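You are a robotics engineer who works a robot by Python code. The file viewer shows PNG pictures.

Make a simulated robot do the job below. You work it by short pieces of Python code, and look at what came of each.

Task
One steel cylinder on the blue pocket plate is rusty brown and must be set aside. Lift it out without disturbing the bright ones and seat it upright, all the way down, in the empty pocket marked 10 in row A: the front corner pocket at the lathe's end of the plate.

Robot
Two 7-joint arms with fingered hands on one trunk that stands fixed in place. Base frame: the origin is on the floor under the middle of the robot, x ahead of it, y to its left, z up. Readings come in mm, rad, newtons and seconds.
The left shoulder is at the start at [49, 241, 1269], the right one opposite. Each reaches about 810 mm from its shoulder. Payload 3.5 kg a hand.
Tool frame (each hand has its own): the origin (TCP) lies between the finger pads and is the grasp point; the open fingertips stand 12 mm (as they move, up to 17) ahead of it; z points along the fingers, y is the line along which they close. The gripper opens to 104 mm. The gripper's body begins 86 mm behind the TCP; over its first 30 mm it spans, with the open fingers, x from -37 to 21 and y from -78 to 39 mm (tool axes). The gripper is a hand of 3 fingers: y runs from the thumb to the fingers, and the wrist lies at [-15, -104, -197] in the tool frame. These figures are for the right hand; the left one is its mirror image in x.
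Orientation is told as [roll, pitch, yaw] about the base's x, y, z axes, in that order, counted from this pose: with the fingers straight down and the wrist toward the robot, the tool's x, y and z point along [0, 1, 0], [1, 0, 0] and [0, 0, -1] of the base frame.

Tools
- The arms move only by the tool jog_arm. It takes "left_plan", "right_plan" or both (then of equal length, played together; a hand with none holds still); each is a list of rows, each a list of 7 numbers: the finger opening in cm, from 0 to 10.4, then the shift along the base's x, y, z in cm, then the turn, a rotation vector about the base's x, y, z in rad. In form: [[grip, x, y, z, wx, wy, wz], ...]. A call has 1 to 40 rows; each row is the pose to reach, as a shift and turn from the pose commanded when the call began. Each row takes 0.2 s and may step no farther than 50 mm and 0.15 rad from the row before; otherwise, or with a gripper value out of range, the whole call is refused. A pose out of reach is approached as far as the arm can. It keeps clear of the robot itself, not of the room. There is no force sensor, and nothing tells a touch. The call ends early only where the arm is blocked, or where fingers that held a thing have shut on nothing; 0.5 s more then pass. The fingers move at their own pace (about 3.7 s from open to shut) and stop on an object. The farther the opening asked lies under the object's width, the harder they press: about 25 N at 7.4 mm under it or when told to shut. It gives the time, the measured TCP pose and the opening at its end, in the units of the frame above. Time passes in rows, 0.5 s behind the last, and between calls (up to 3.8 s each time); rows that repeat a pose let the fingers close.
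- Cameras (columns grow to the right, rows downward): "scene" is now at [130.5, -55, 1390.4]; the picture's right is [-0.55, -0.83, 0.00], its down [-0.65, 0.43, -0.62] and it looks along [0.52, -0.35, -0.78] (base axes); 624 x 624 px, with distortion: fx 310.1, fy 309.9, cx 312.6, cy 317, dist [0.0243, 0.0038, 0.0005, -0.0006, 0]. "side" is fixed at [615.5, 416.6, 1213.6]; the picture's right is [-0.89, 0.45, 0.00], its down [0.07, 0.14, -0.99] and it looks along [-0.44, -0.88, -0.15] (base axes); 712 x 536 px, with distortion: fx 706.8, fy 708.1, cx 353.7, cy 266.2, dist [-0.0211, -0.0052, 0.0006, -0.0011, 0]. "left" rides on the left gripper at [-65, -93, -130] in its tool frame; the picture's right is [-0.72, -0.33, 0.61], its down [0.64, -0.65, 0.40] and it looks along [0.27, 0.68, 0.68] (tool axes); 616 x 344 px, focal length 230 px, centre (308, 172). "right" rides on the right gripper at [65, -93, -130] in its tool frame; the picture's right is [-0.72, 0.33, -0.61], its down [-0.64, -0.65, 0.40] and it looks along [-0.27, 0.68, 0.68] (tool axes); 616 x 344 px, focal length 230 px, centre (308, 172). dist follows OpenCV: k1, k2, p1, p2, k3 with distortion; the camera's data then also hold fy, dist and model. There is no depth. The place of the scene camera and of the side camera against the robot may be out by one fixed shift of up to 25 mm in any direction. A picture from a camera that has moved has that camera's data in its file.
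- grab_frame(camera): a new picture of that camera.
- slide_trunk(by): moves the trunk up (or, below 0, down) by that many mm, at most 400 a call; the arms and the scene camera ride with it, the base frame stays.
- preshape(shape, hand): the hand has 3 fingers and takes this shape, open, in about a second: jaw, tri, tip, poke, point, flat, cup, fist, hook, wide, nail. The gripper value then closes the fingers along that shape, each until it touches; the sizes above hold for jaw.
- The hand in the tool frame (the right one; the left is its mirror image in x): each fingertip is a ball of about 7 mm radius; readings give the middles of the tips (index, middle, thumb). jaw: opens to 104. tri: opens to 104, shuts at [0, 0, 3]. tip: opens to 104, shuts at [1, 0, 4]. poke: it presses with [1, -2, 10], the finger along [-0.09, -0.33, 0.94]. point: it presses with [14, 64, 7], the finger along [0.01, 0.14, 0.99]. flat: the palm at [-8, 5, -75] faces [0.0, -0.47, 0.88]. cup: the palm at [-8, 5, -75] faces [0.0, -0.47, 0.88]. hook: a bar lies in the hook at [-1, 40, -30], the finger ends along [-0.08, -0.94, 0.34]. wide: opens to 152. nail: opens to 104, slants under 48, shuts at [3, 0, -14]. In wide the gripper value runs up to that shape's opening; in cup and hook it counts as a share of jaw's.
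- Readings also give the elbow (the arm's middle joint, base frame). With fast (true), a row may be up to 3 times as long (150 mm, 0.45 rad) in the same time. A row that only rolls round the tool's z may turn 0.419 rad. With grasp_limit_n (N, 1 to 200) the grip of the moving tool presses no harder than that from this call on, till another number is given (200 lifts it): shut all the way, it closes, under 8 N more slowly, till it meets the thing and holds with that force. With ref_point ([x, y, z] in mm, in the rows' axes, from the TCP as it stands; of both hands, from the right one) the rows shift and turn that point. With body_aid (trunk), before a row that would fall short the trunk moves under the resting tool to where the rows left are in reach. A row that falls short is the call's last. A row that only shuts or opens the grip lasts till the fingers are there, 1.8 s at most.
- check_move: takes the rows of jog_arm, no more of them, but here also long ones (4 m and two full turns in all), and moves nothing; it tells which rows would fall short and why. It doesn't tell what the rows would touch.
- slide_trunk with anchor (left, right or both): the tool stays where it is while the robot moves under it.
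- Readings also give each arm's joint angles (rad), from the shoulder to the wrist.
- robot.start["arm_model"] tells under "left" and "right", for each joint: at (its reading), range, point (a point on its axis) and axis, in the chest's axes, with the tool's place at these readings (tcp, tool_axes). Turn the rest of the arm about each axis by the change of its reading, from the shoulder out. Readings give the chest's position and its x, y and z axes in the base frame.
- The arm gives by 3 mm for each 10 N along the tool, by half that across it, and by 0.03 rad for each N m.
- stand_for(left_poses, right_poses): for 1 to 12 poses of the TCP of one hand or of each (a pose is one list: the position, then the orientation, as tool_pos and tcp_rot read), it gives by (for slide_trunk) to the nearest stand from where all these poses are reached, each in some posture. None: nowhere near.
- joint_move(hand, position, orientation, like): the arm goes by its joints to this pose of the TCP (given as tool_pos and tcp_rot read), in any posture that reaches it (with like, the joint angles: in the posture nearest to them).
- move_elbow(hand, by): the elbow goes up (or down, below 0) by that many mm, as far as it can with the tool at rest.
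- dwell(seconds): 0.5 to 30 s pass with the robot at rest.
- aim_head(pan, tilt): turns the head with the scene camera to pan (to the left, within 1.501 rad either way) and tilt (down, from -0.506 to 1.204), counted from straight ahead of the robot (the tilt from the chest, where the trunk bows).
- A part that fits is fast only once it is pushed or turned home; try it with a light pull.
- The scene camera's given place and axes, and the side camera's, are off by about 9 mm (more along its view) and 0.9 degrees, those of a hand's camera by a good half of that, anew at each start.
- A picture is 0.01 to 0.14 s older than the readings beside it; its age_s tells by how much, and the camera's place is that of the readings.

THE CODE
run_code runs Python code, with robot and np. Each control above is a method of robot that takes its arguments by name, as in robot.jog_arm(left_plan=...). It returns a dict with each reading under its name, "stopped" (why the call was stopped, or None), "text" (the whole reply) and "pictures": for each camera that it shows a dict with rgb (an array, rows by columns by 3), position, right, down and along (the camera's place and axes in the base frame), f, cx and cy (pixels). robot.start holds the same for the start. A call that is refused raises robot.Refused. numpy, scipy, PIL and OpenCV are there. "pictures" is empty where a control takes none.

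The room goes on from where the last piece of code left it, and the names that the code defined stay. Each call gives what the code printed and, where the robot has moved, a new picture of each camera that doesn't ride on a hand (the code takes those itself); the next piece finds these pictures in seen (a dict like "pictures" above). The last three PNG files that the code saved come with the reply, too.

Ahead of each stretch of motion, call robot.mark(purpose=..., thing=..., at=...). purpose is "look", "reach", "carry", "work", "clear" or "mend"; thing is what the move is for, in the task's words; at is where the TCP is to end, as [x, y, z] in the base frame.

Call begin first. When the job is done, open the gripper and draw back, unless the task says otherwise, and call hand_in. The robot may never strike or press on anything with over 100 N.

Request:
begin()

```text
The code runs in /workdir/runs/start0.
clock: 0.0
left_tool_pos: [464.8, -84.2, 1154.3]
left_tcp_rot: [-0.001, -0.001, -0.001]
left_grip_width: 103.8
left_shape: jaw
left_fingertips: [[-5.7, 57.9, 3.1], [11.8, 59.0, 4.1], [1.0, -59.6, 1.8]]
left_joint angles: [1.581, -0.063, -1.223, 1.593, 0.82, -1.885, 1.4]
left_elbow: [348.5, 193.5, 1257.3]
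right_tool_pos: [401.7, -414.6, 1173.5]
right_tcp_rot: [0.0, -0.001, -0.001]
right_grip_width: 103.8
right_shape: jaw
right_fingertips: [[6.1, 58.5, 3.0], [-10.6, 59.0, 3.7], [-0.3, -59.0, 1.8]]
right_joint angles: [0.267, 1.368, 0.335, 2.143, 1.346, -1.559, 0.496]
right_elbow: [82.1, -539.3, 1222.8]
trunk travel left (down, up): [-365.0, 389.0]
chest position: [30.1, -1.0, 1271.8]
chest axes: [[0.9967, -0.0004, -0.0813], [0.0004, 1.0, 0.0], [0.0813, 0.0, 0.9967]]
head pan, tilt: [-0.586, 0.897]
at 0 s; pictures: scene, side
```

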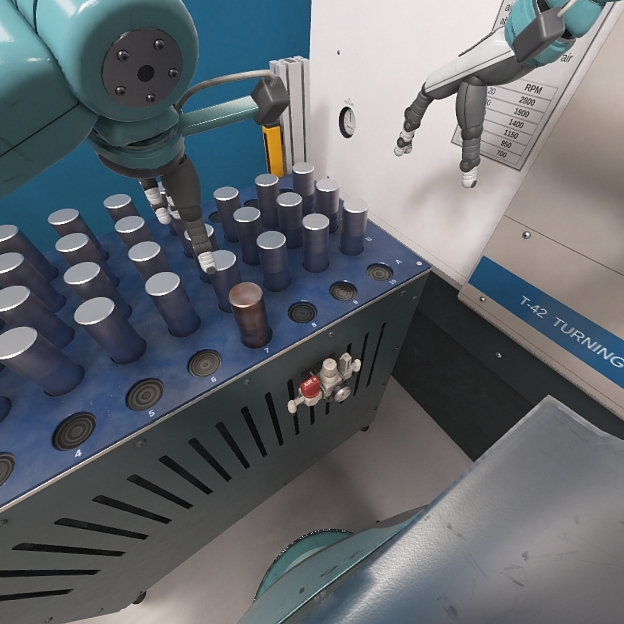

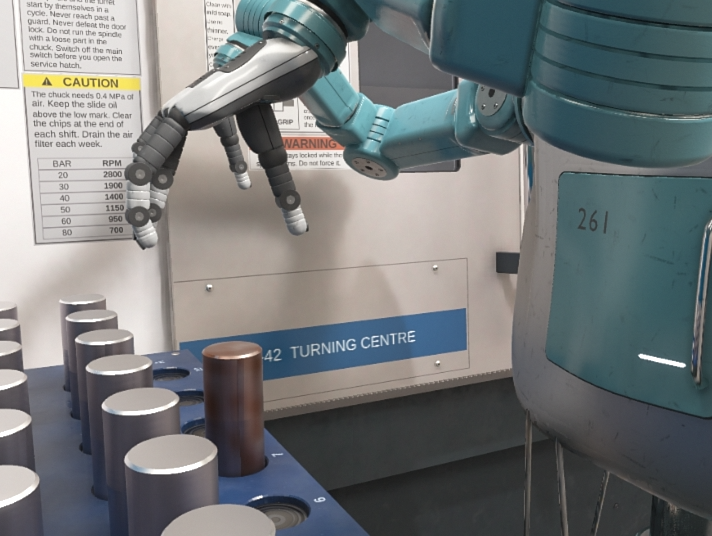

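```python
import numpy as np, cv2
from PIL import Image
S=robot.start
print(S.keys())
for k,v in S['pictures'].items():
    print(k,{a:b for a,b in v.items() if a!='rgb'})
print(S['arm_model'])
L=robot.grab_frame(camera='left'); R=robot.grab_frame(camera='right')
print(L['text'])
for k,v in {**L['pictures'],**R['pictures']}.items():
    print(k,{a:b for a,b in v.items() if a!='rgb'})
def up(rgb,name,box=None,s=2):
    im=Image.fromarray(np.asarray(rgb).astype(np.uint8))
    if box: im=im.crop(box)
    im=im.resize((int(im.width*s),int(im.height*s)),Image.BICUBIC); im.save(name)
up(L['pictures']['left']['rgb'],'l.png'); up(R['pictures']['right']['rgb'],'r.png')
up(S['pictures']['scene']['rgb'],'s.png',(180,150,450,400),4)
```

```text
dict_keys(['stopped', 'text', 'clock', 'left_tool_pos', 'left_tcp_rot', 'left_grip_width', 'left_shape', 'left_fingertips', 'left_joint angles', 'left_elbow', 'right_tool_pos', 'right_tcp_rot', 'right_grip_width', 'right_shape', 'right_fingertips', 'right_joint angles', 'right_elbow', 'trunk travel left (down, up)', 'chest position', 'chest axes', 'head pan, tilt', 'pictures', 'arm_model'])
scene {'position': array([ 130.5,  -55. , 1390.4]), 'right': array([-0.5536, -0.8328,  0.    ]), 'down': array([-0.6508,  0.4326, -0.624 ]), 'along': array([ 0.5196, -0.3454, -0.7815]), 'f': 310.1, 'cx': 312.6, 'cy': 317.0, 'fy': 309.9, 'dist': array([ 0.0243,  0.0038,  0.0005, -0.0006,  0.    ]), 'model': 'radial', 'age_s': 0.035}
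right {'position': array([ 309.6, -352.3, 1304.6]), 'right': array([ 0.3265, -0.7187,  0.6138]), 'down': array([-0.6532, -0.6409, -0.4031]), 'along': array([ 0.6831, -0.2695, -0.6788]), 'f': 229.5, 'cx': 308.0, 'cy': 172.0, 'age_s': 0.033}
left {'position': array([ 370.8, -149. , 1285. ]), 'right': array([-0.3271, -0.7188, -0.6134]), 'down': array([-0.6527,  0.6413, -0.4035]), 'along': array([ 0.6833,  0.2684, -0.679 ]), 'f': 229.5, 'cx': 308.0, 'cy': 172.0, 'age_s': 0.019}
side {'position': array([ 615.5,  416.6, 1213.6]), 'right': array([-0.8931,  0.4499,  0.    ]), 'down': array([ 0.069 ,  0.137 , -0.9882]), 'along': array([-0.4445, -0.8825, -0.1534]), 'f': 706.8, 'cx': 353.7, 'cy': 266.2, 'fy': 708.1, 'dist': array([-0.0211, -0.0052,  0.0006, -0.0011,  0.    ]), 'model': 'radial', 'age_s': 0.047}
{'left': {'at': [1.58179, -0.06318, -1.22435, 1.59349, 0.82065, -1.88583, 1.40045], 'range': [[-1.15192, 2.96706], [-0.40143, 2.56563], [-2.56563, 2.56563], [0.03491, 2.51327], [-2.86234, 2.86234], [-2.00713, 2.00713], [-3.00197, 3.00197]], 'point': [[20.0, 173.5, 0.0], [20.0, 240.5, 0.0], [110.3, 234.8, 1.0], [319.2, 194.5, 13.1], [340.1, 108.6, 43.8], [323.9, -68.8, 107.9], [360.5, -68.8, 66.8]], 'axis': [[0.0, -1.0, 0.0], [-0.0111, 0.0, 0.9999], [-0.9979, 0.0632, -0.011], [-0.0111, -0.3389, -0.9408], [0.0858, 0.937, -0.3386], [-0.7363, -0.1693, -0.6551], [-0.6647, 0.0001, 0.7471]], 'slides': [False, False, False, False, False, False, False], 'tcp': [444.0, -83.9, -80.3], 'tool_axes': [[0.0003, 1.0, 0.0], [0.9967, -0.0003, 0.0812], [0.0812, 0.0, -0.9967]]}, 'right': {'at': [0.26669, 1.36869, 0.33458, 2.14274, 1.34617, -1.55788, 0.49498], 'range': [[-1.15192, 2.96706], [-0.40143, 2.56563], [-2.56563, 2.56563], [0.03491, 2.51327], [-2.86234, 2.86234], [-2.00713, 2.00713], [-3.00197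, 3.00197]], 'point': [[20.0, -173.5, 0.0], [20.0, -240.5, 0.0], [24.8, -329.2, -17.5], [59.7, -537.9, -42.4], [133.2, -520.3, 12.9], [259.3, -430.4, 121.8], [295.9, -430.4, 80.7]], 'axis': [[0.0, -1.0, 0.0], [-0.9646, 0.0, -0.2636], [0.0529, -0.9796, -0.1937], [-0.5606, -0.1897, 0.8061], [0.6662, 0.4749, 0.5751], [0.3546, -0.88, 0.3159], [0.6647, -0.0003, -0.7471]], 'slides': [False, False, False, False, False, False, False], 'tcp': [379.4, -415.3, -66.4], 'tool_axes': [[0.0003, 1.0, -0.0002], [0.9967, -0.0003, 0.0812], [0.0812, -0.0002, -0.9967]]}}
taken
left {'position': array([ 370.8, -149. , 1285. ]), 'right': array([-0.3271, -0.7188, -0.6134]), 'down': array([-0.6527,  0.6413, -0.4035]), 'along': array([ 0.6833,  0.2684, -0.679 ]), 'f': 229.5, 'cx': 308.0, 'cy': 172.0, 'age_s': 0.019}
right {'position': array([ 309.6, -352.3, 1304.6]), 'right': array([ 0.3265, -0.7187,  0.6138]), 'down': array([-0.6532, -0.6409, -0.4031]), 'along': array([ 0.6831, -0.2695, -0.6788]), 'f': 229.5, 'cx': 308.0, 'cy': 172.0, 'age_s': 0.033}
at 0 s; pictures: l.png, r.png, s.png
```

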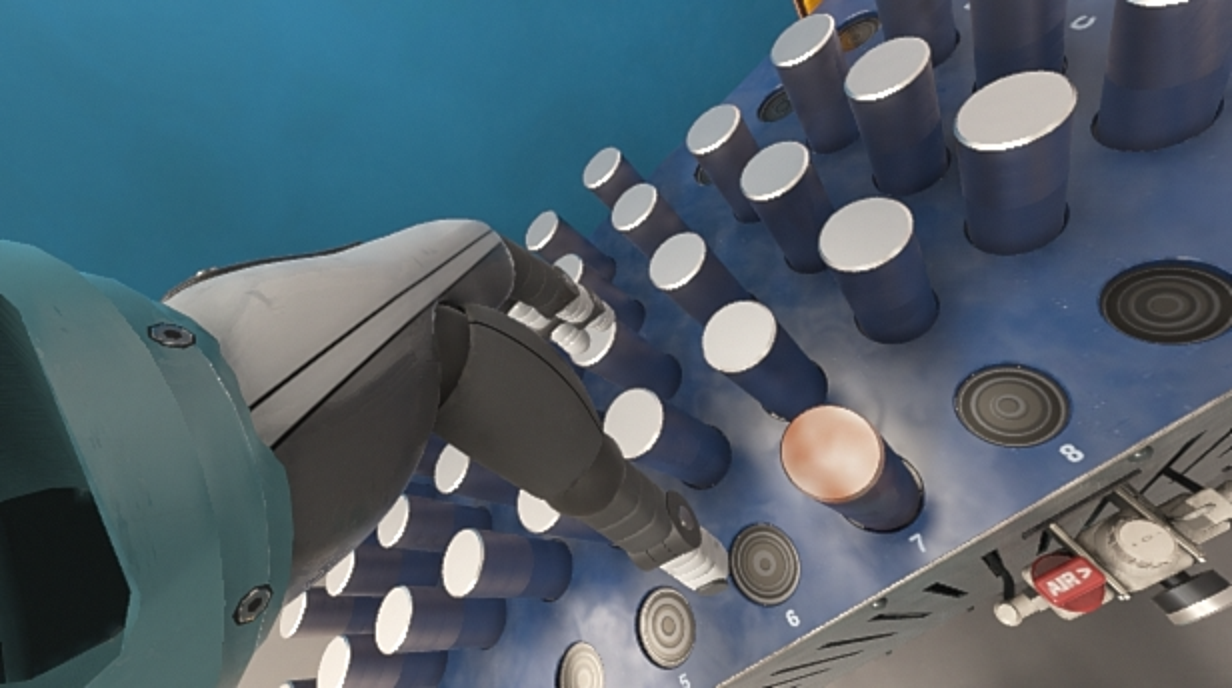

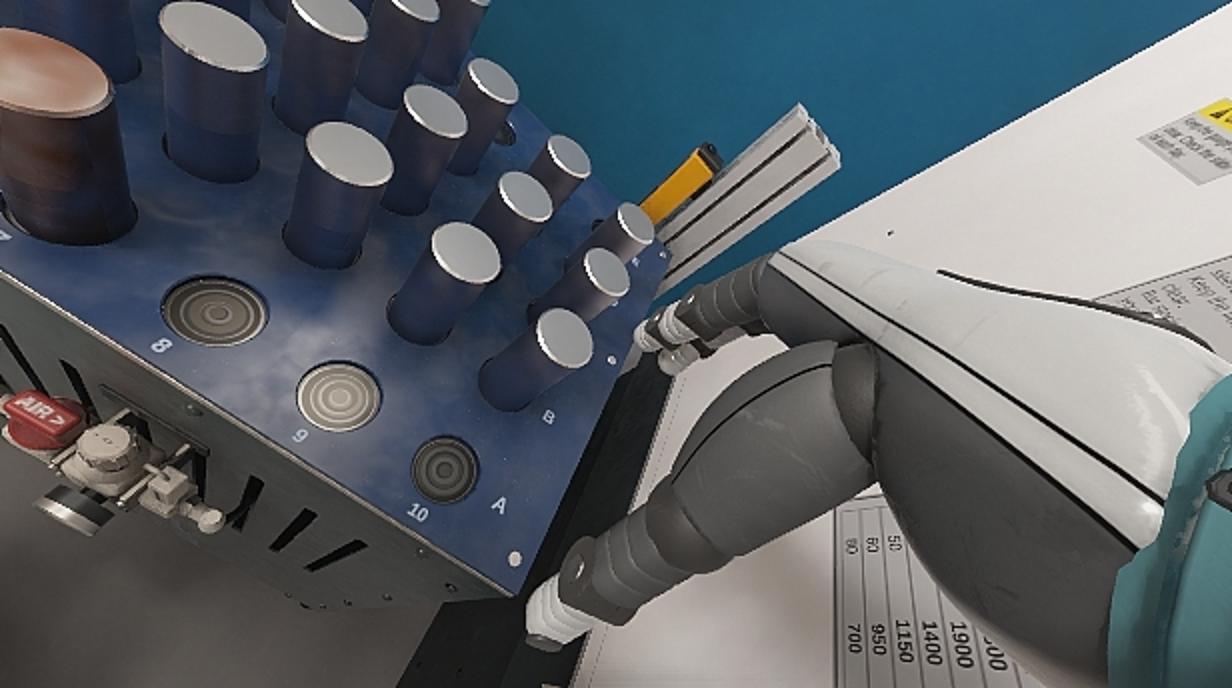

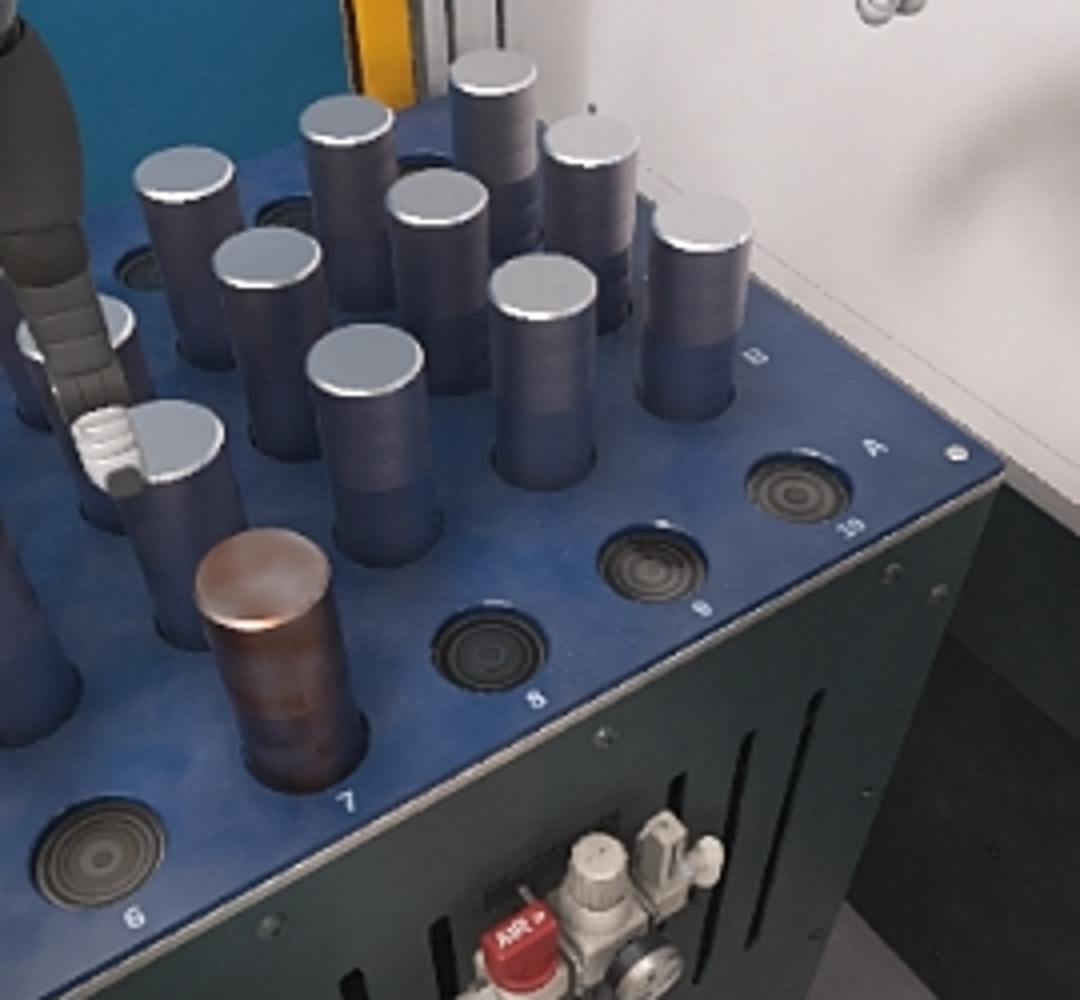

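```python
P0={k:dict(v) for k,v in S['pictures'].items()}
def Kd(c):
    K=np.array([[c['f'],0,c['cx']],[0,c.get('fy',c['f']),c['cy']],[0,0,1.]]); d=np.array(c.get('dist',np.zeros(5)),float); return K,d
def Rm(c): return np.array([c['right'],c['down'],c['along']],float)
def ray(c,uv):
    K,d=Kd(c); p=cv2.undistortPoints(np.array(uv,float).reshape(-1,1,2),K,d).reshape(-1,2)
    v=np.c_[p,np.ones(len(p))]@Rm(c); v/=np.linalg.norm(v,axis=1)[:,None]; return v if len(v)>1 else v[0]
def proj(c,X):
    K,d=Kd(c); X=np.array(X,float).reshape(-1,3); Y=(X-c['position'])@Rm(c).T
    return cv2.projectPoints(Y,np.zeros(3),np.zeros(3),K,d)[0].reshape(-1,2)
def tri(obs):
    A=np.zeros((3,3));b=np.zeros(3)
    for c,uv in obs:
        v=ray(c,uv);M=np.eye(3)-np.outer(v,v);A+=M;b+=M@c['position']
    X=np.linalg.solve(A,b); return X,[np.round(proj(c,X)[0]-uv,1) for c,uv in obs]
def onz(c,uv,z):
    v=ray(c,uv); v=np.atleast_2d(v); return (c['position']+v*((z-c['position'][2])/v[:,2])[:,None]).squeeze()
sc=lambda x,y:(180+x/4-.5,150+y/4-.5); h=lambda x,y:(x/2-.5,y/2-.5)
F={'rust':{'scene':sc(263,578),'left':h(831,453),'right':h(45,72),'side':(232,349)},
'B8':{'scene':sc(365,359),'left':h(866,234),'right':h(214,36),'side':(104,336)},
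'B9':{'scene':sc(543,286),'left':h(1015,111),'right':h(350,153),'side':(91,315)},
'B10':{'scene':sc(702,221),'right':h(564,338)},
'A8':{'scene':sc(490,645),'left':h(1012,405),'right':h(215,311)},
'A9':{'scene':sc(652,561),'left':h(1170,302),'right':h(339,396)},
'A10':{'scene':sc(799,486),'right':h(445,469),'side':(168,373)},
'A6':{'scene':sc(98,850),'left':h(765,563),'side':(272,513)}}
for k,o in F.items():
    X,r=tri([(P0[c],uv) for c,uv in o.items()]); print(k,X.round(1),r)
up(P0['side']['rgb'],'side.png',(0,270,400,536),3)
```

```text
rust [ 449.1 -139.2 1054.1] [array([-4.8, -0. ]), array([10.5, -1.9]), array([-2.5, -3.4]), array([-0. ,  1.3])]
B8 [ 517.2 -202.1 1078. ] [array([-15.5,   2.4]), array([-5.6,  8.7]), array([40.3, 28.1]), array([ 29.3, -20.6])]
B9 [ 517.  -279.7 1079.6] [array([-18.6,   3.8]), array([-5.5,  8.7]), array([31.2, 19.8]), array([ 28.5, -17.3])]
B10 [ 517.7 -407.5 1071.1] [array([0.6, 0.8]), array([ 0.6, -1.2])]
A8 [ 447.3 -230.1  951.1] [array([-5.5,  2. ]), array([14.9, -0.7]), array([ 2.9, -2.7])]
A9 [ 448.9 -322.   948.6] [array([-6.2,  3.1]), array([21.1, -4. ]), array([ 3. , -2.4])]
A10 [ 442.6 -416.9  957.7] [array([-2.8,  1.5]), array([3.8, 1. ]), array([ 2.8, -1.5])]
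A6 [449.2 -47.5 951.4] [array([-3.8, -2.1]), array([5.2, 1.9]), array([0.4, 1.5])]
at 0 s; pictures: side.png
```

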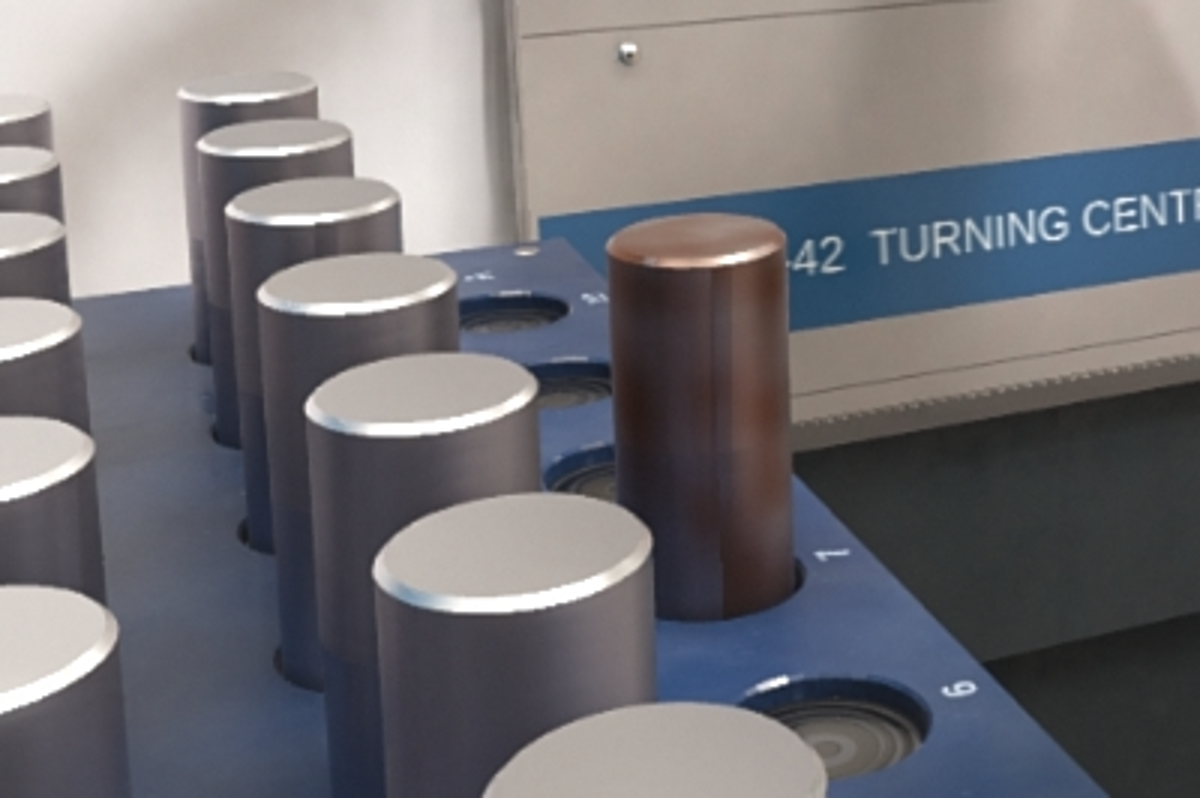

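```python
from scipy.spatial.transform import Rotation as Rot
from scipy.optimize import least_squares
R0=np.array([[0,1,0],[1,0,0],[0,0,-1.]]).T
def toolR(rpy): return Rot.from_euler('xyz',rpy).as_matrix()@R0
def tips(s,hd): return np.array(s[hd+'_tool_pos'])+np.array(s[hd+'_fingertips'])@toolR(s[hd+'_tcp_rot']).T
def crop(c,cen,half,s,pts=(),circ=()):
    x0=int(cen[0]-half);y0=int(cen[1]-half)
    im=Image.fromarray(np.asarray(c['rgb']).astype(np.uint8)).crop((x0,y0,x0+2*half,y0+2*half)).resize((2*half*s,2*half*s),Image.BICUBIC)
    a=np.array(im)
    for p,r in zip(pts,circ):
        cv2.circle(a,(int((p[0]+.5-x0)*s),int((p[1]+.5-y0)*s)),int(r*s),(255,0,0),1)
    return a,(x0,y0)
ims=[]
for cam,hd in [('scene','left'),('scene','right'),('side','left'),('side','right'),('left','left'),('right','right')]:
    c=P0[cam];T=tips(S,hd);p=proj(c,T);r=7*c['f']/((T-c['position'])@c['along'])
    row=[]
    for cen in (p[:2].mean(0),p[2]):
        a,o=crop(c,cen,30,6,p,r);row.append(a);print(cam,hd,o)
    print(p.round(1))
    ims.append(np.hstack(row))
Image.fromarray(np.vstack([np.hstack(ims[0:2]),np.hstack(ims[2:4]),np.hstack(ims[4:6])])).save('t.png')
```

```text
scene left (129, 195)
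scene left (164, 247)
[[166.6 223.1]
 [152.8 227.8]
 [194.2 278. ]]
scene right (361, 131)
scene right (422, 165)
[[387.7 162.6]
 [395.7 159.9]
 [453.  195.9]]
side left (119, 218)
side left (275, 206)
[[148.  246.1]
 [151.3 250.5]
 [305.6 236.9]]
side right (117, 164)
side right (216, 161)
[[149.5 194.8]
 [146.3 194.7]
 [246.7 191.2]]
left left (260, 139)
left left (317, 270)
[[297.  164. ]
 [284.3 175.8]
 [347.7 300.2]]
right right (292, 138)
right right (232, 269)
[[316.1 162.9]
 [328.4 174.5]
 [262.3 299.5]]
at 0 s; pictures: t.png
```

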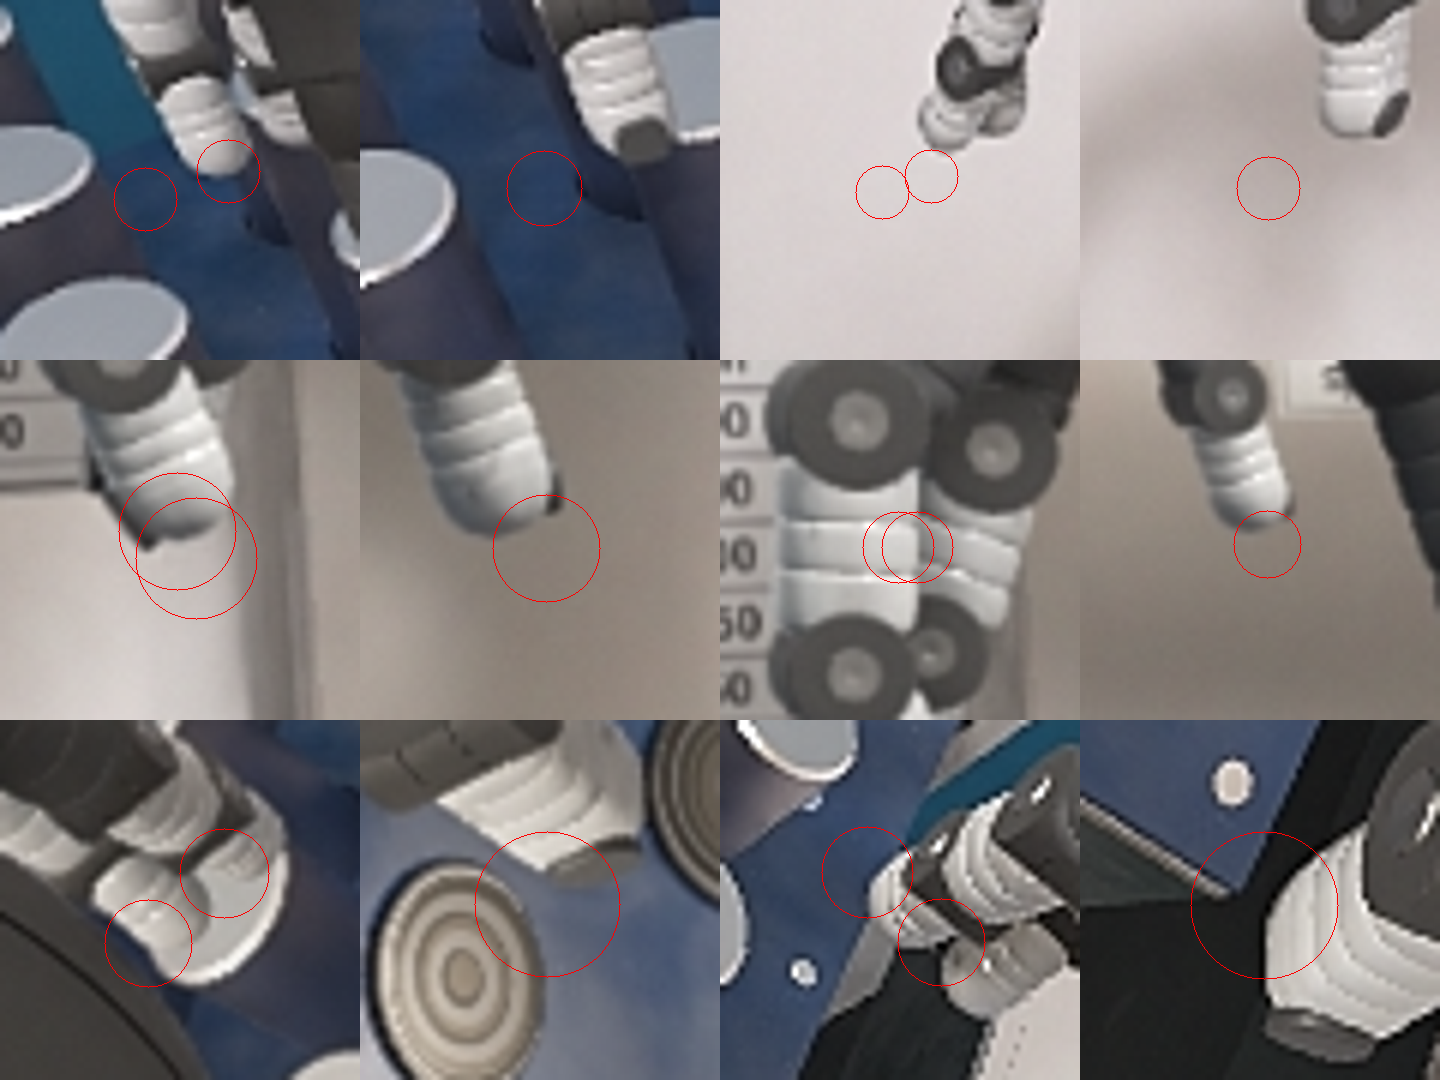

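```python
sd=lambda x,y:(x/3-.5,270+y/3-.5)
# (row, col, kind) : uv
OB={'scene':{(0,7,'t'):sc(263,578),(1,8,'t'):sc(365,359),(1,9,'t'):sc(543,286),(1,10,'t'):sc(702,221),(2,8,'t'):sc(267,257),(2,9,'t'):sc(437,197),(2,10,'t'):sc(590,140),(3,8,'t'):sc(184,172),(3,9,'t'):sc(346,120),(3,10,'t'):sc(493,72),
 (0,6,'p'):sc(98,851),(0,8,'p'):sc(490,645),(0,9,'p'):sc(652,561),(0,10,'p'):sc(799,486),(0,5,'p'):(144,394),(0,4,'p'):(73.5,430),(1,6,'t'):(162,283),(1,5,'t'):(94,310)},
'left':{(0,7,'t'):h(831,453),(1,7,'t'):h(740,337),(1,8,'t'):h(866,234),(1,9,'t'):h(1015,111),(1,6,'t'):h(633,423),(2,7,'t'):h(678,261),(3,7,'t'):h(635,207),(2,8,'t'):h(776,171),(3,8,'t'):h(714,130),(2,9,'t'):h(888,69),(3,9,'t'):h(802,41),(1,4,'t'):h(464,563),
 (0,5,'p'):h(666,627),(0,6,'p'):h(765,563),(0,8,'p'):h(1012,405),(0,9,'p'):h(1170,302)},
'right':{(1,7,'t'):h(214,36),(1,8,'t'):h(350,153),(1,9,'t'):h(466,252),(1,10,'t'):h(564,338),(2,8,'t'):h(435,111),(2,9,'t'):h(525,197),(2,10,'t'):h(606,272),(3,8,'t'):h(493,81),(3,9,'t'):h(568,156),(3,10,'t'):h(635,223),(0,8,'p'):h(215,311),(0,9,'p'):h(339,396),(0,10,'p'):h(445,469)},
'side':{(0,7,'t'):sd(697,240),(1,10,'t'):sd(248,88),(1,9,'t'):sd(274,138),(1,8,'t'):sd(313,201),(1,7,'t'):sd(357,284),(1,6,'t'):sd(421,394),(1,5,'t'):sd(512,552),(0,10,'p'):sd(507,313),(0,6,'p'):sd(830,729)}}
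TL=tips(S,'left');TR=tips(S,'right')
TP={'scene':[(TL[1],(163.8,218.3)),(TL[2],(208.2,267.3)),(TR[0],(398,150.8)),(TR[1],(406.8,148.8)),(TR[2],(467.8,182))],
'side':[(TL[2],(297.3,226)),(TR[2],(244.7,183.3)),(TL[1],(147,239))],
'left':[(TL[0],(298.7,160.2)),(TL[1],(287.8,172.2)),(TL[2],(352.3,285.3))],
'right':[(TR[0],(323.5,167.5)),(TR[1],(335.7,180)),(TR[2],(274,312.7))]}
cams=['scene','side','left','right']
def adj(c,d):
    c=dict(c);M=Rm(c); c['position']=c['position']+d[:3]@M
    M2=Rot.from_rotvec(d[3:]).as_matrix()@M; c['right'],c['down'],c['along']=M2; return c
def gp(g,r,col,k):
    x0,y0,yaw,p1,p2,zp,zt=g[:7]
    u=np.array([np.sin(yaw),-np.cos(yaw)]);v=np.array([np.cos(yaw),np.sin(yaw)])
    xy=np.array([x0,y0])+u*p1*(col-7)+v*p2*r
    return np.r_[xy,zt if k=='t' else zp]
PRI={'scene':(12,.014),'side':(12,.014),'left':(4,.008),'right':(4,.008)}
def res(x):
    o=[]
    for i,n in enumerate(cams):
        d=x[7+6*i:13+6*i];c=adj(P0[n],d)
        o+=list(((proj(c,[gp(x,*k) for k in OB[n]])-np.array(list(OB[n].values())))/0.8).ravel())
        o+=list(((proj(c,[t[0] for t in TP[n]])-np.array([t[1] for t in TP[n]]))/1.5).ravel())
        o+=list(d[:3]/PRI[n][0])+list(d[3:]/PRI[n][1])
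    return np.array(o)
x0=np.r_[449,-139,0,92,78,955,1060,np.zeros(24)]
so=least_squares(res,x0,x_scale='jac');X=so.x
cov=np.linalg.inv(so.jac.T@so.jac)
np.set_printoptions(suppress=True,precision=3,linewidth=150)
print(X[:7],np.sqrt(np.diag(cov))[:7],so.cost,len(so.fun));print(X[7:].reshape(4,6))
for i,n in enumerate(cams):
    c=adj(P0[n],X[7+6*i:13+6*i]);print(n,(proj(c,[t[0] for t in TP[n]])-np.array([t[1] for t in TP[n]])).round(1).tolist())
    print((proj(c,[gp(X,*k) for k in OB[n]])-np.array(list(OB[n].values()))).round(1).tolist())
```

```text
[ 448.463 -128.107   -0.      92.421   91.313  945.634 1047.327] [0.68  0.697 0.003 0.35  0.421 1.378 0.913] 29.953056144489523 164
[[-18.798  14.169  10.525  -0.008   0.     -0.016]
 [  8.765   5.146  -6.436   0.009   0.006  -0.008]
 [ -4.807   3.427  -8.788   0.002  -0.009  -0.003]
 [ -6.437  -4.513   0.852  -0.007  -0.002  -0.005]]
scene [[-1.1, 0.9], [-0.4, 0.3], [1.5, 0.2], [0.6, -0.5], [1.6, -0.2]]
[[0.3, -0.1], [-0.4, -0.1], [-0.1, -0.0], [0.0, -0.1], [-0.2, 0.3], [-0.1, -0.1], [-0.1, 0.2], [-0.2, 0.2], [-0.1, 0.0], [-0.1, -0.1], [0.4, -0.2], [-0.1, 0.6], [-0.0, 0.5], [-0.3, 0.3], [0.5, -0.9], [0.4, -0.3], [-0.5, -0.1], [-0.4, -0.1]]
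side [[1.6, -1.1], [-0.6, -1.0], [-1.2, -0.3]]
[[1.1, -0.6], [-0.3, 0.1], [0.6, 0.2], [-0.4, 0.3], [0.5, -0.0], [0.3, 0.3], [0.1, 0.2], [-0.2, 0.5], [-1.5, -0.2]]
left [[1.6, 0.1], [0.2, -0.4], [-1.0, 0.3]]
[[1.0, 0.3], [-0.5, -0.1], [-0.9, 0.0], [-0.3, -0.1], [0.1, 0.3], [0.0, -0.1], [0.1, 0.3], [-0.5, 0.4], [0.1, -0.3], [-0.2, -0.1], [0.9, -0.1], [-0.1, -0.2], [-0.0, -0.1], [-0.6, 0.4], [-0.3, -0.3], [0.7, -0.2]]
right [[-0.9, 1.8], [-0.8, 0.8], [-0.6, -2.1]]
[[-0.7, -0.2], [-0.1, 0.0], [-0.2, 0.2], [0.5, -0.2], [-0.4, -0.1], [0.3, -0.2], [0.1, -0.0], [0.2, 0.0], [0.4, 0.2], [0.6, 0.4], [0.1, -0.3], [0.1, 0.1], [0.4, 0.5]]
at 0 s; pictures: none, as the robot has not moved
```

```python
C={n:adj(P0[n],X[7+6*i:13+6*i]) for i,n in enumerate(cams)}
def rect(c,cen,z,half=40,s=5,rs=()):
    g=(np.arange(2*half*s)+.5)/s-half
    yy,xx=np.meshgrid(-g,-g)
    p=proj(c,np.c_[cen[0]+xx.ravel(),cen[1]+yy.ravel(),np.full(xx.size,z)]).reshape(xx.shape+(2,)).astype(np.float32)
    a=cv2.remap(np.asarray(c['rgb']).astype(np.uint8),p[...,0],p[...,1],cv2.INTER_CUBIC)
    for r in rs:
        for t in np.arange(0,2*np.pi,np.pi/18): cv2.circle(a,(int(half*s+r*s*np.cos(t)),int(half*s+r*s*np.sin(t))),1,(0,255,0),-1)
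    cv2.drawMarker(a,(half*s,half*s),(255,0,0),cv2.MARKER_CROSS,10,1)
    return a
r1=np.hstack([rect(C[n],gp(X,0,7,'t'),X[6],rs=[23]) for n in ['scene','left','right']])
r2=np.hstack([rect(C[n],gp(X,0,8,'p'),X[5],rs=[26]) for n in ['scene','left','right']])
r3=np.hstack([rect(C[n],gp(X,0,k,'p'),X[5],rs=[26]) for n,k in [('scene',10),('left',7),('right',10)]])
Image.fromarray(np.vstack([r1,r2,r3])).save('t.png')
```

```text
at 0 s; pictures: t.png
```

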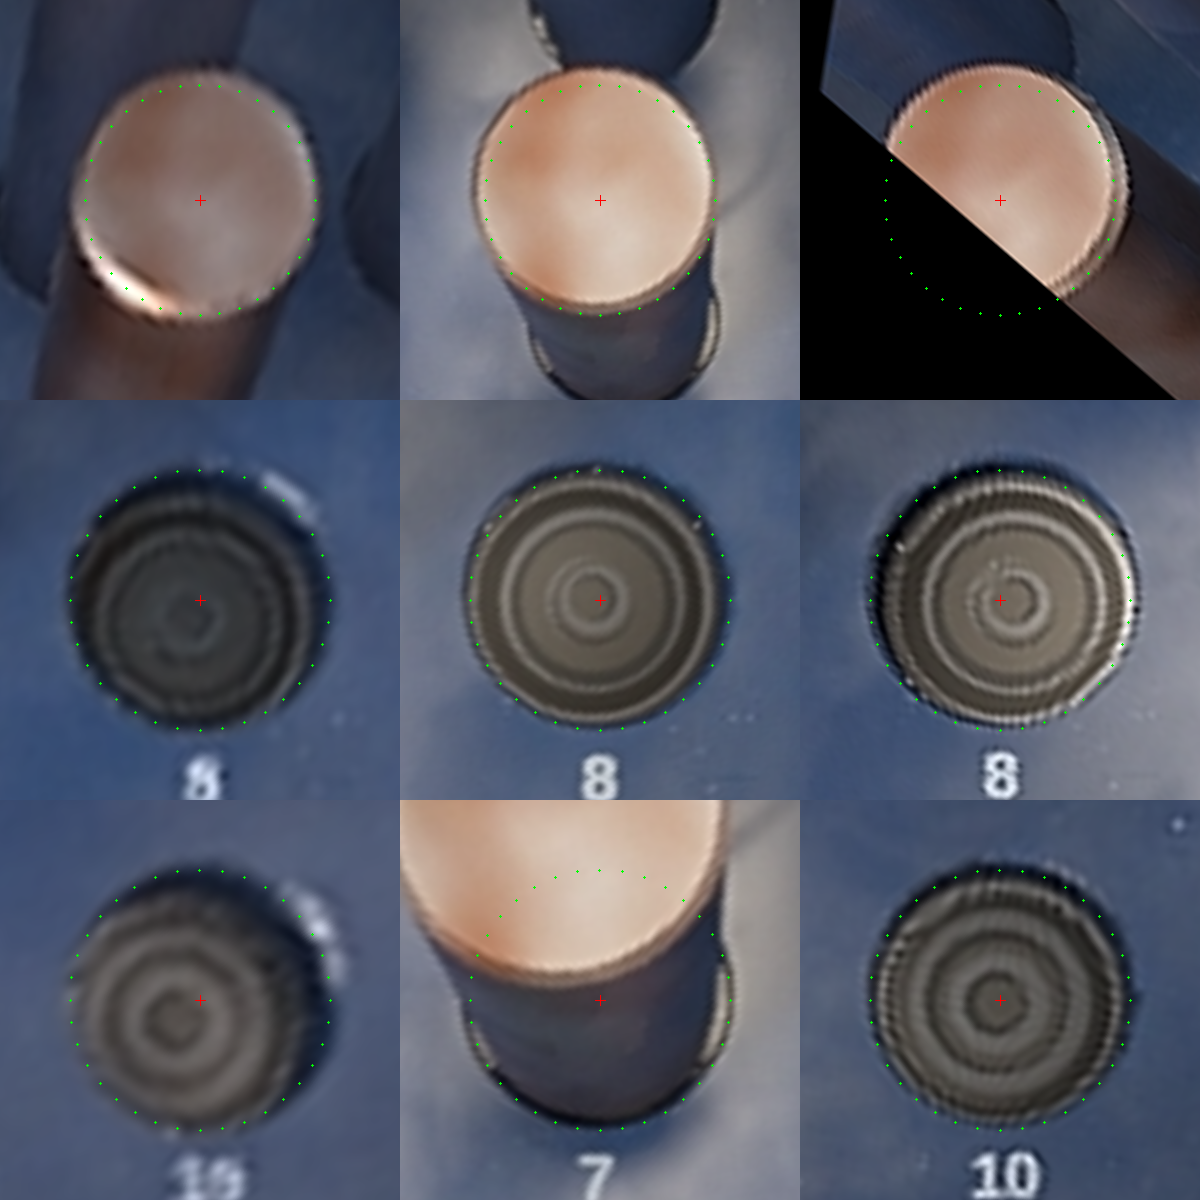

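```python
for nm,o in {'screw':{'scene':(527,235),'side':(209,288)},'RPM':{'scene':(534,89),'side':(112,163)},'700':{'scene':(512,155),'side':(113,231),'right':h(855,640)},
  'corner':{'scene':sc(1003,468),'right':h(527,596),'side':sd(563,238)},'air':{'scene':sc(520,925),'left':h(1068,580),'right':h(35,410)}}.items():
    Y,r=tri([(C[c],uv) for c,uv in o.items()]);print(nm,Y.round(1),r)
from scipy.ndimage import map_coordinates, gaussian_filter
from scipy.optimize import minimize
def gray(c): return np.asarray(c['rgb']).astype(float).mean(2)
def samp(c,P,G=None):
    p=proj(c,P.reshape(-1,3)); G=gray(c) if G is None else G
    return map_coordinates(G,[p[:,1],p[:,0]],order=1,mode='nearest').reshape(P.shape[:-1])
def polar(cen,rs,n=72):
    t=np.arange(n)*2*np.pi/n
    return np.stack([cen[0]+rs[:,None]*np.cos(t),cen[1]+rs[:,None]*np.sin(t),np.full((len(rs),n),cen[2])],-1)
def ringc(c,cen,rmax=17,w=5):
    G=gray(c);rs=np.arange(1,rmax,.5)
    def f(d):
        a=samp(c,polar(cen+np.r_[d,0],rs),G); return a.var(1).mean()/a.var()
    g=np.arange(-w,w+.1,1.);b=min(((f(np.array([a,b])),a,b) for a in g for b in g))
    m=minimize(f,b[1:],method='Nelder-Mead',options=dict(xatol=.02,initial_simplex=np.array(b[1:])+np.array([[0,0],[.5,0],[0,.5]])))
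    return cen+np.r_[m.x,0],m.fun
FL={}
for n,ks in {'scene':[4,5,6,8,9,10],'left':[5,6,8,9],'right':[8,9,10]}.items():
    for k in ks:
        q,f=ringc(C[n],gp(X,0,k,'p')-[0,0,4]);FL[n,k]=proj(C[n],q)[0];print(n,k,q.round(1),round(f,2))
for k in [5,6,8,9,10]:
    print(k,tri([(C[n],uv) for (n,kk),uv in FL.items() if kk==k]))
r=[np.hstack([rect(C[n],gp(X,0,k,'p')+[-15,0,0],X[5]+3,half=40,s=4) for k in (7,8,9,10)]) for n in ('scene','left','right')]
Image.fromarray(np.vstack(r)).save('t.png')
```

```text
screw [ 325.8 -668.   994.2] [array([ 0. , -0.2]), array([0.1, 0.2])]
RPM [ 457.  -709.6 1193.7] [array([-0. ,  0.1]), array([-0.1, -0.1])]
700 [ 458.  -721.8 1085.7] [array([-5.7, -0.9]), array([1.4, 1.7]), array([4., 7.])]
corner [ 403.1 -508.2  943.5] [array([ 1.3, -1.8]), array([-2.7,  0.6]), array([-1.4,  1.2])]
air [ 367.5 -179.8  852.6] [array([-0.4, -0. ]), array([1. , 0.8]), array([ 0.9, -0.1])]
scene 4 [447.8 148.5 941.6] 0.2
scene 5 [447.5  56.8 941.6] 0.2
scene 6 [446.9 -35.  941.6] 0.42
scene 8 [ 447.2 -220.1  941.6] 0.24
scene 9 [ 441.5 -310.6  941.6] 0.46
scene 10 [ 447.  -403.9  941.6] 0.32
left 5 [449.3  56.8 941.6] 0.21
left 6 [449.1 -35.2 941.6] 0.34
left 8 [ 449.4 -220.1  941.6] 0.44
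left 9 [ 449.6 -311.9  941.6] 0.14
right 8 [ 449.5 -222.2  941.6] 0.39
right 9 [ 449.6 -313.8  941.6] 0.21
right 10 [ 449.3 -405.5  941.6] 0.11
5 (array([449.57 ,  57.717, 939.246]), [array([-0.3, -0.1]), array([0.3, 0.1])])
6 (array([449.589, -34.598, 938.333]), [array([-0.3, -0. ]), array([0.4, 0.1])])
8 (array([ 450.263, -221.231,  938.055]), [array([-0.3, -0.1]), array([ 0.3, -0.2]), array([-0.2,  0.4])])
9 (array([ 450.258, -314.803,  934.367]), [array([-1.3, -1. ]), array([0.6, 0.9]), array([-0.1,  1.8])])
10 (array([ 449.887, -406.359,  938.5  ]), [array([-0.3, -0.1]), array([-0.1,  0.4])])
at 0 s; pictures: t.png
```

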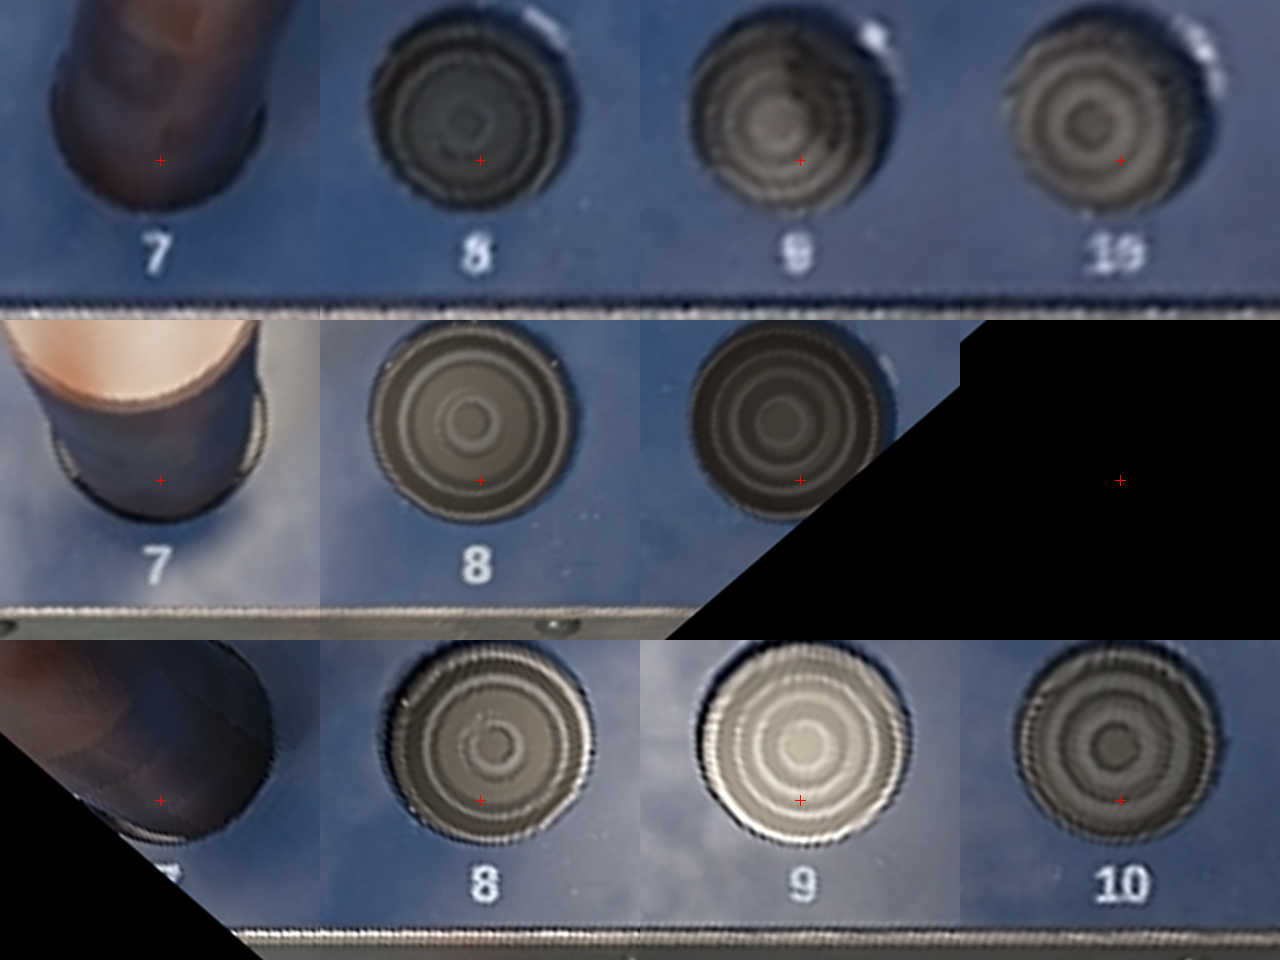

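```python
def ease(n):
    t=np.arange(1,n+1)/n; return t*t*(3-2*t)
YAW=0.6
cyl=np.array([450.5,-127.7]); 
off=(toolR([0,0,YAW])@np.array([-2,0.3,0]))[:2]
pre=np.r_[cyl-off,1085.]
r0=np.array(S['right_tool_pos']);l0=np.array(S['left_tool_pos'])
n=13
eR=np.r_[0,ease(n-1)]; eL=np.r_[ease(9),np.ones(n-9)]
d=(pre-r0)/10
rp=[[10.4+(7.2-10.4)*e,d[0]*e,d[1]*e,d[2]*e**2,0,0,YAW*e] for e in eR]
dl=np.array([-4,19,0.])
lp=[[10.4,*(dl*e),0,0,0] for e in eL]
print(robot.check_move(left_plan=lp,right_plan=rp)['text'])
ext=[[7.2,d[0],d[1],d[2]-5.7,0,0,YAW],[7.2,d[0],d[1],d[2]-2,0,0,YAW],[7.2,d[0],d[1]-27.8,d[2]-2,0,0,YAW],[7.2,d[0],d[1]-27.8,d[2]-6,0,0,YAW],[7.2,d[0]-3,d[1]-27.8,d[2]+6,0,0,YAW]]
print(robot.check_move(left_plan=lp+[lp[-1]]*5,right_plan=rp+ext)['text'])
print(np.array(rp))
```

```text
every row is in reach
left fingertips at the last pose, as now bent (base frame): [[483.0, 100.0, 1152.0], [484.0, 117.0, 1151.0], [366.0, 106.0, 1153.0]]
right fingertips at the last pose, as now bent (base frame): [[494.0, -89.0, 1082.0], [504.0, -103.0, 1081.0], [401.0, -160.0, 1083.0]]
every row is in reach
left fingertips at the last pose, as now bent (base frame): [[483.0, 100.0, 1152.0], [484.0, 117.0, 1151.0], [366.0, 106.0, 1153.0]]
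right fingertips at the last pose, as now bent (base frame): [[464.0, -367.0, 1142.0], [474.0, -381.0, 1141.0], [371.0, -438.0, 1143.0]]
[[10.4    0.     0.    -0.     0.     0.     0.   ]
 [10.337  0.093  0.567 -0.003  0.     0.     0.012]
 [10.163  0.351  2.136 -0.049  0.     0.     0.044]
 [ 9.9    0.741  4.506 -0.216  0.     0.     0.094]
 [ 9.57   1.229  7.477 -0.595  0.     0.     0.156]
 [ 9.196  1.784 10.848 -1.252  0.     0.     0.226]
 [ 8.8    2.371 14.419 -2.212  0.     0.     0.3  ]
 [ 8.404  2.958 17.99  -3.444  0.     0.     0.374]
 [ 8.03   3.513 21.362 -4.856  0.     0.     0.444]
 [ 7.7    4.001 24.332 -6.3    0.     0.     0.506]
 [ 7.437  4.391 26.702 -7.587  0.     0.     0.556]
 [ 7.263  4.649 28.271 -8.505  0.     0.     0.588]
 [ 7.2    4.742 28.838 -8.85   0.     0.     0.6  ]]
at 0 s; pictures: scene, side
```

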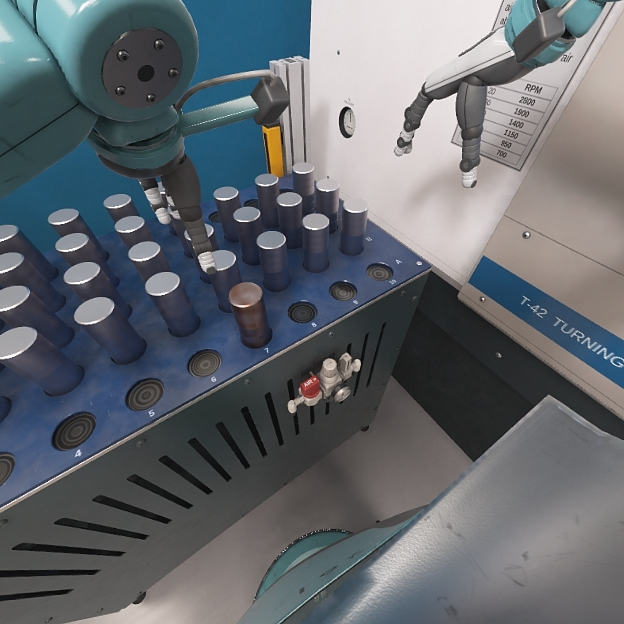

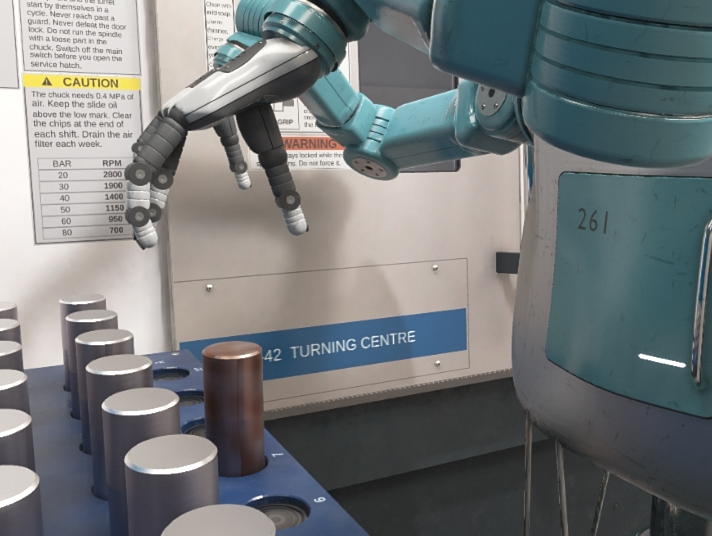

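```python
dl=np.array([-1,18,0.]); lp=[[10.4,*(dl*e),0,0,0] for e in eL]
robot.mark(purpose='reach',thing='rusty brown cylinder',at=[float(v) for v in pre])
s1=robot.jog_arm(left_plan=np.array(lp).tolist(),right_plan=np.array(rp).tolist());print(s1['text'])
def grab():
    return {n:robot.grab_frame(camera=n)['pictures'][n] for n in cams}
P1=grab()
up(P1['right']['rgb'],'r.png');up(P1['left']['rgb'],'l.png')
```

```text
clock: 3.0
left_tool_pos: [455.9, 96.6, 1155.4]
left_tcp_rot: [-0.001, -0.001, -0.001]
left_grip_width: 103.8
left_shape: jaw
left_fingertips: [[-5.7, 57.9, 3.1], [11.8, 59.0, 4.1], [1.0, -59.6, 1.8]]
left_joint angles: [1.67, 0.572, -1.293, 2.103, 1.075, -1.751, 1.41]
left_elbow: [317.8, 381.8, 1281.7]
right_tool_pos: [448.3, -128.1, 1085.1]
right_tcp_rot: [0.001, 0.0, 0.594]
right_grip_width: 73.9
right_shape: jaw
right_fingertips: [[5.6, 41.6, 4.2], [-11.6, 43.2, 4.1], [-0.7, -43.9, 3.0]]
right_joint angles: [-0.794, 2.457, 0.784, 2.159, 1.253, -0.593, 1.031]
right_elbow: [251.1, -415.9, 1412.6]
left joints allow a turn about the tool's z of: [3.84, -2.269]
right joints allow a turn about the tool's z of: [0.873, -0.175]
trunk travel left (down, up): [-365.0, 389.0]
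chest position: [30.1, -1.1, 1272.0]
chest axes: [[0.9967, 0.0, -0.0812], [0.0, 1.0, 0.0001], [0.0812, -0.0001, 0.9967]]
head pan, tilt: [-0.586, 0.897]
at 3 s; pictures: scene, side, r.png, l.png
```

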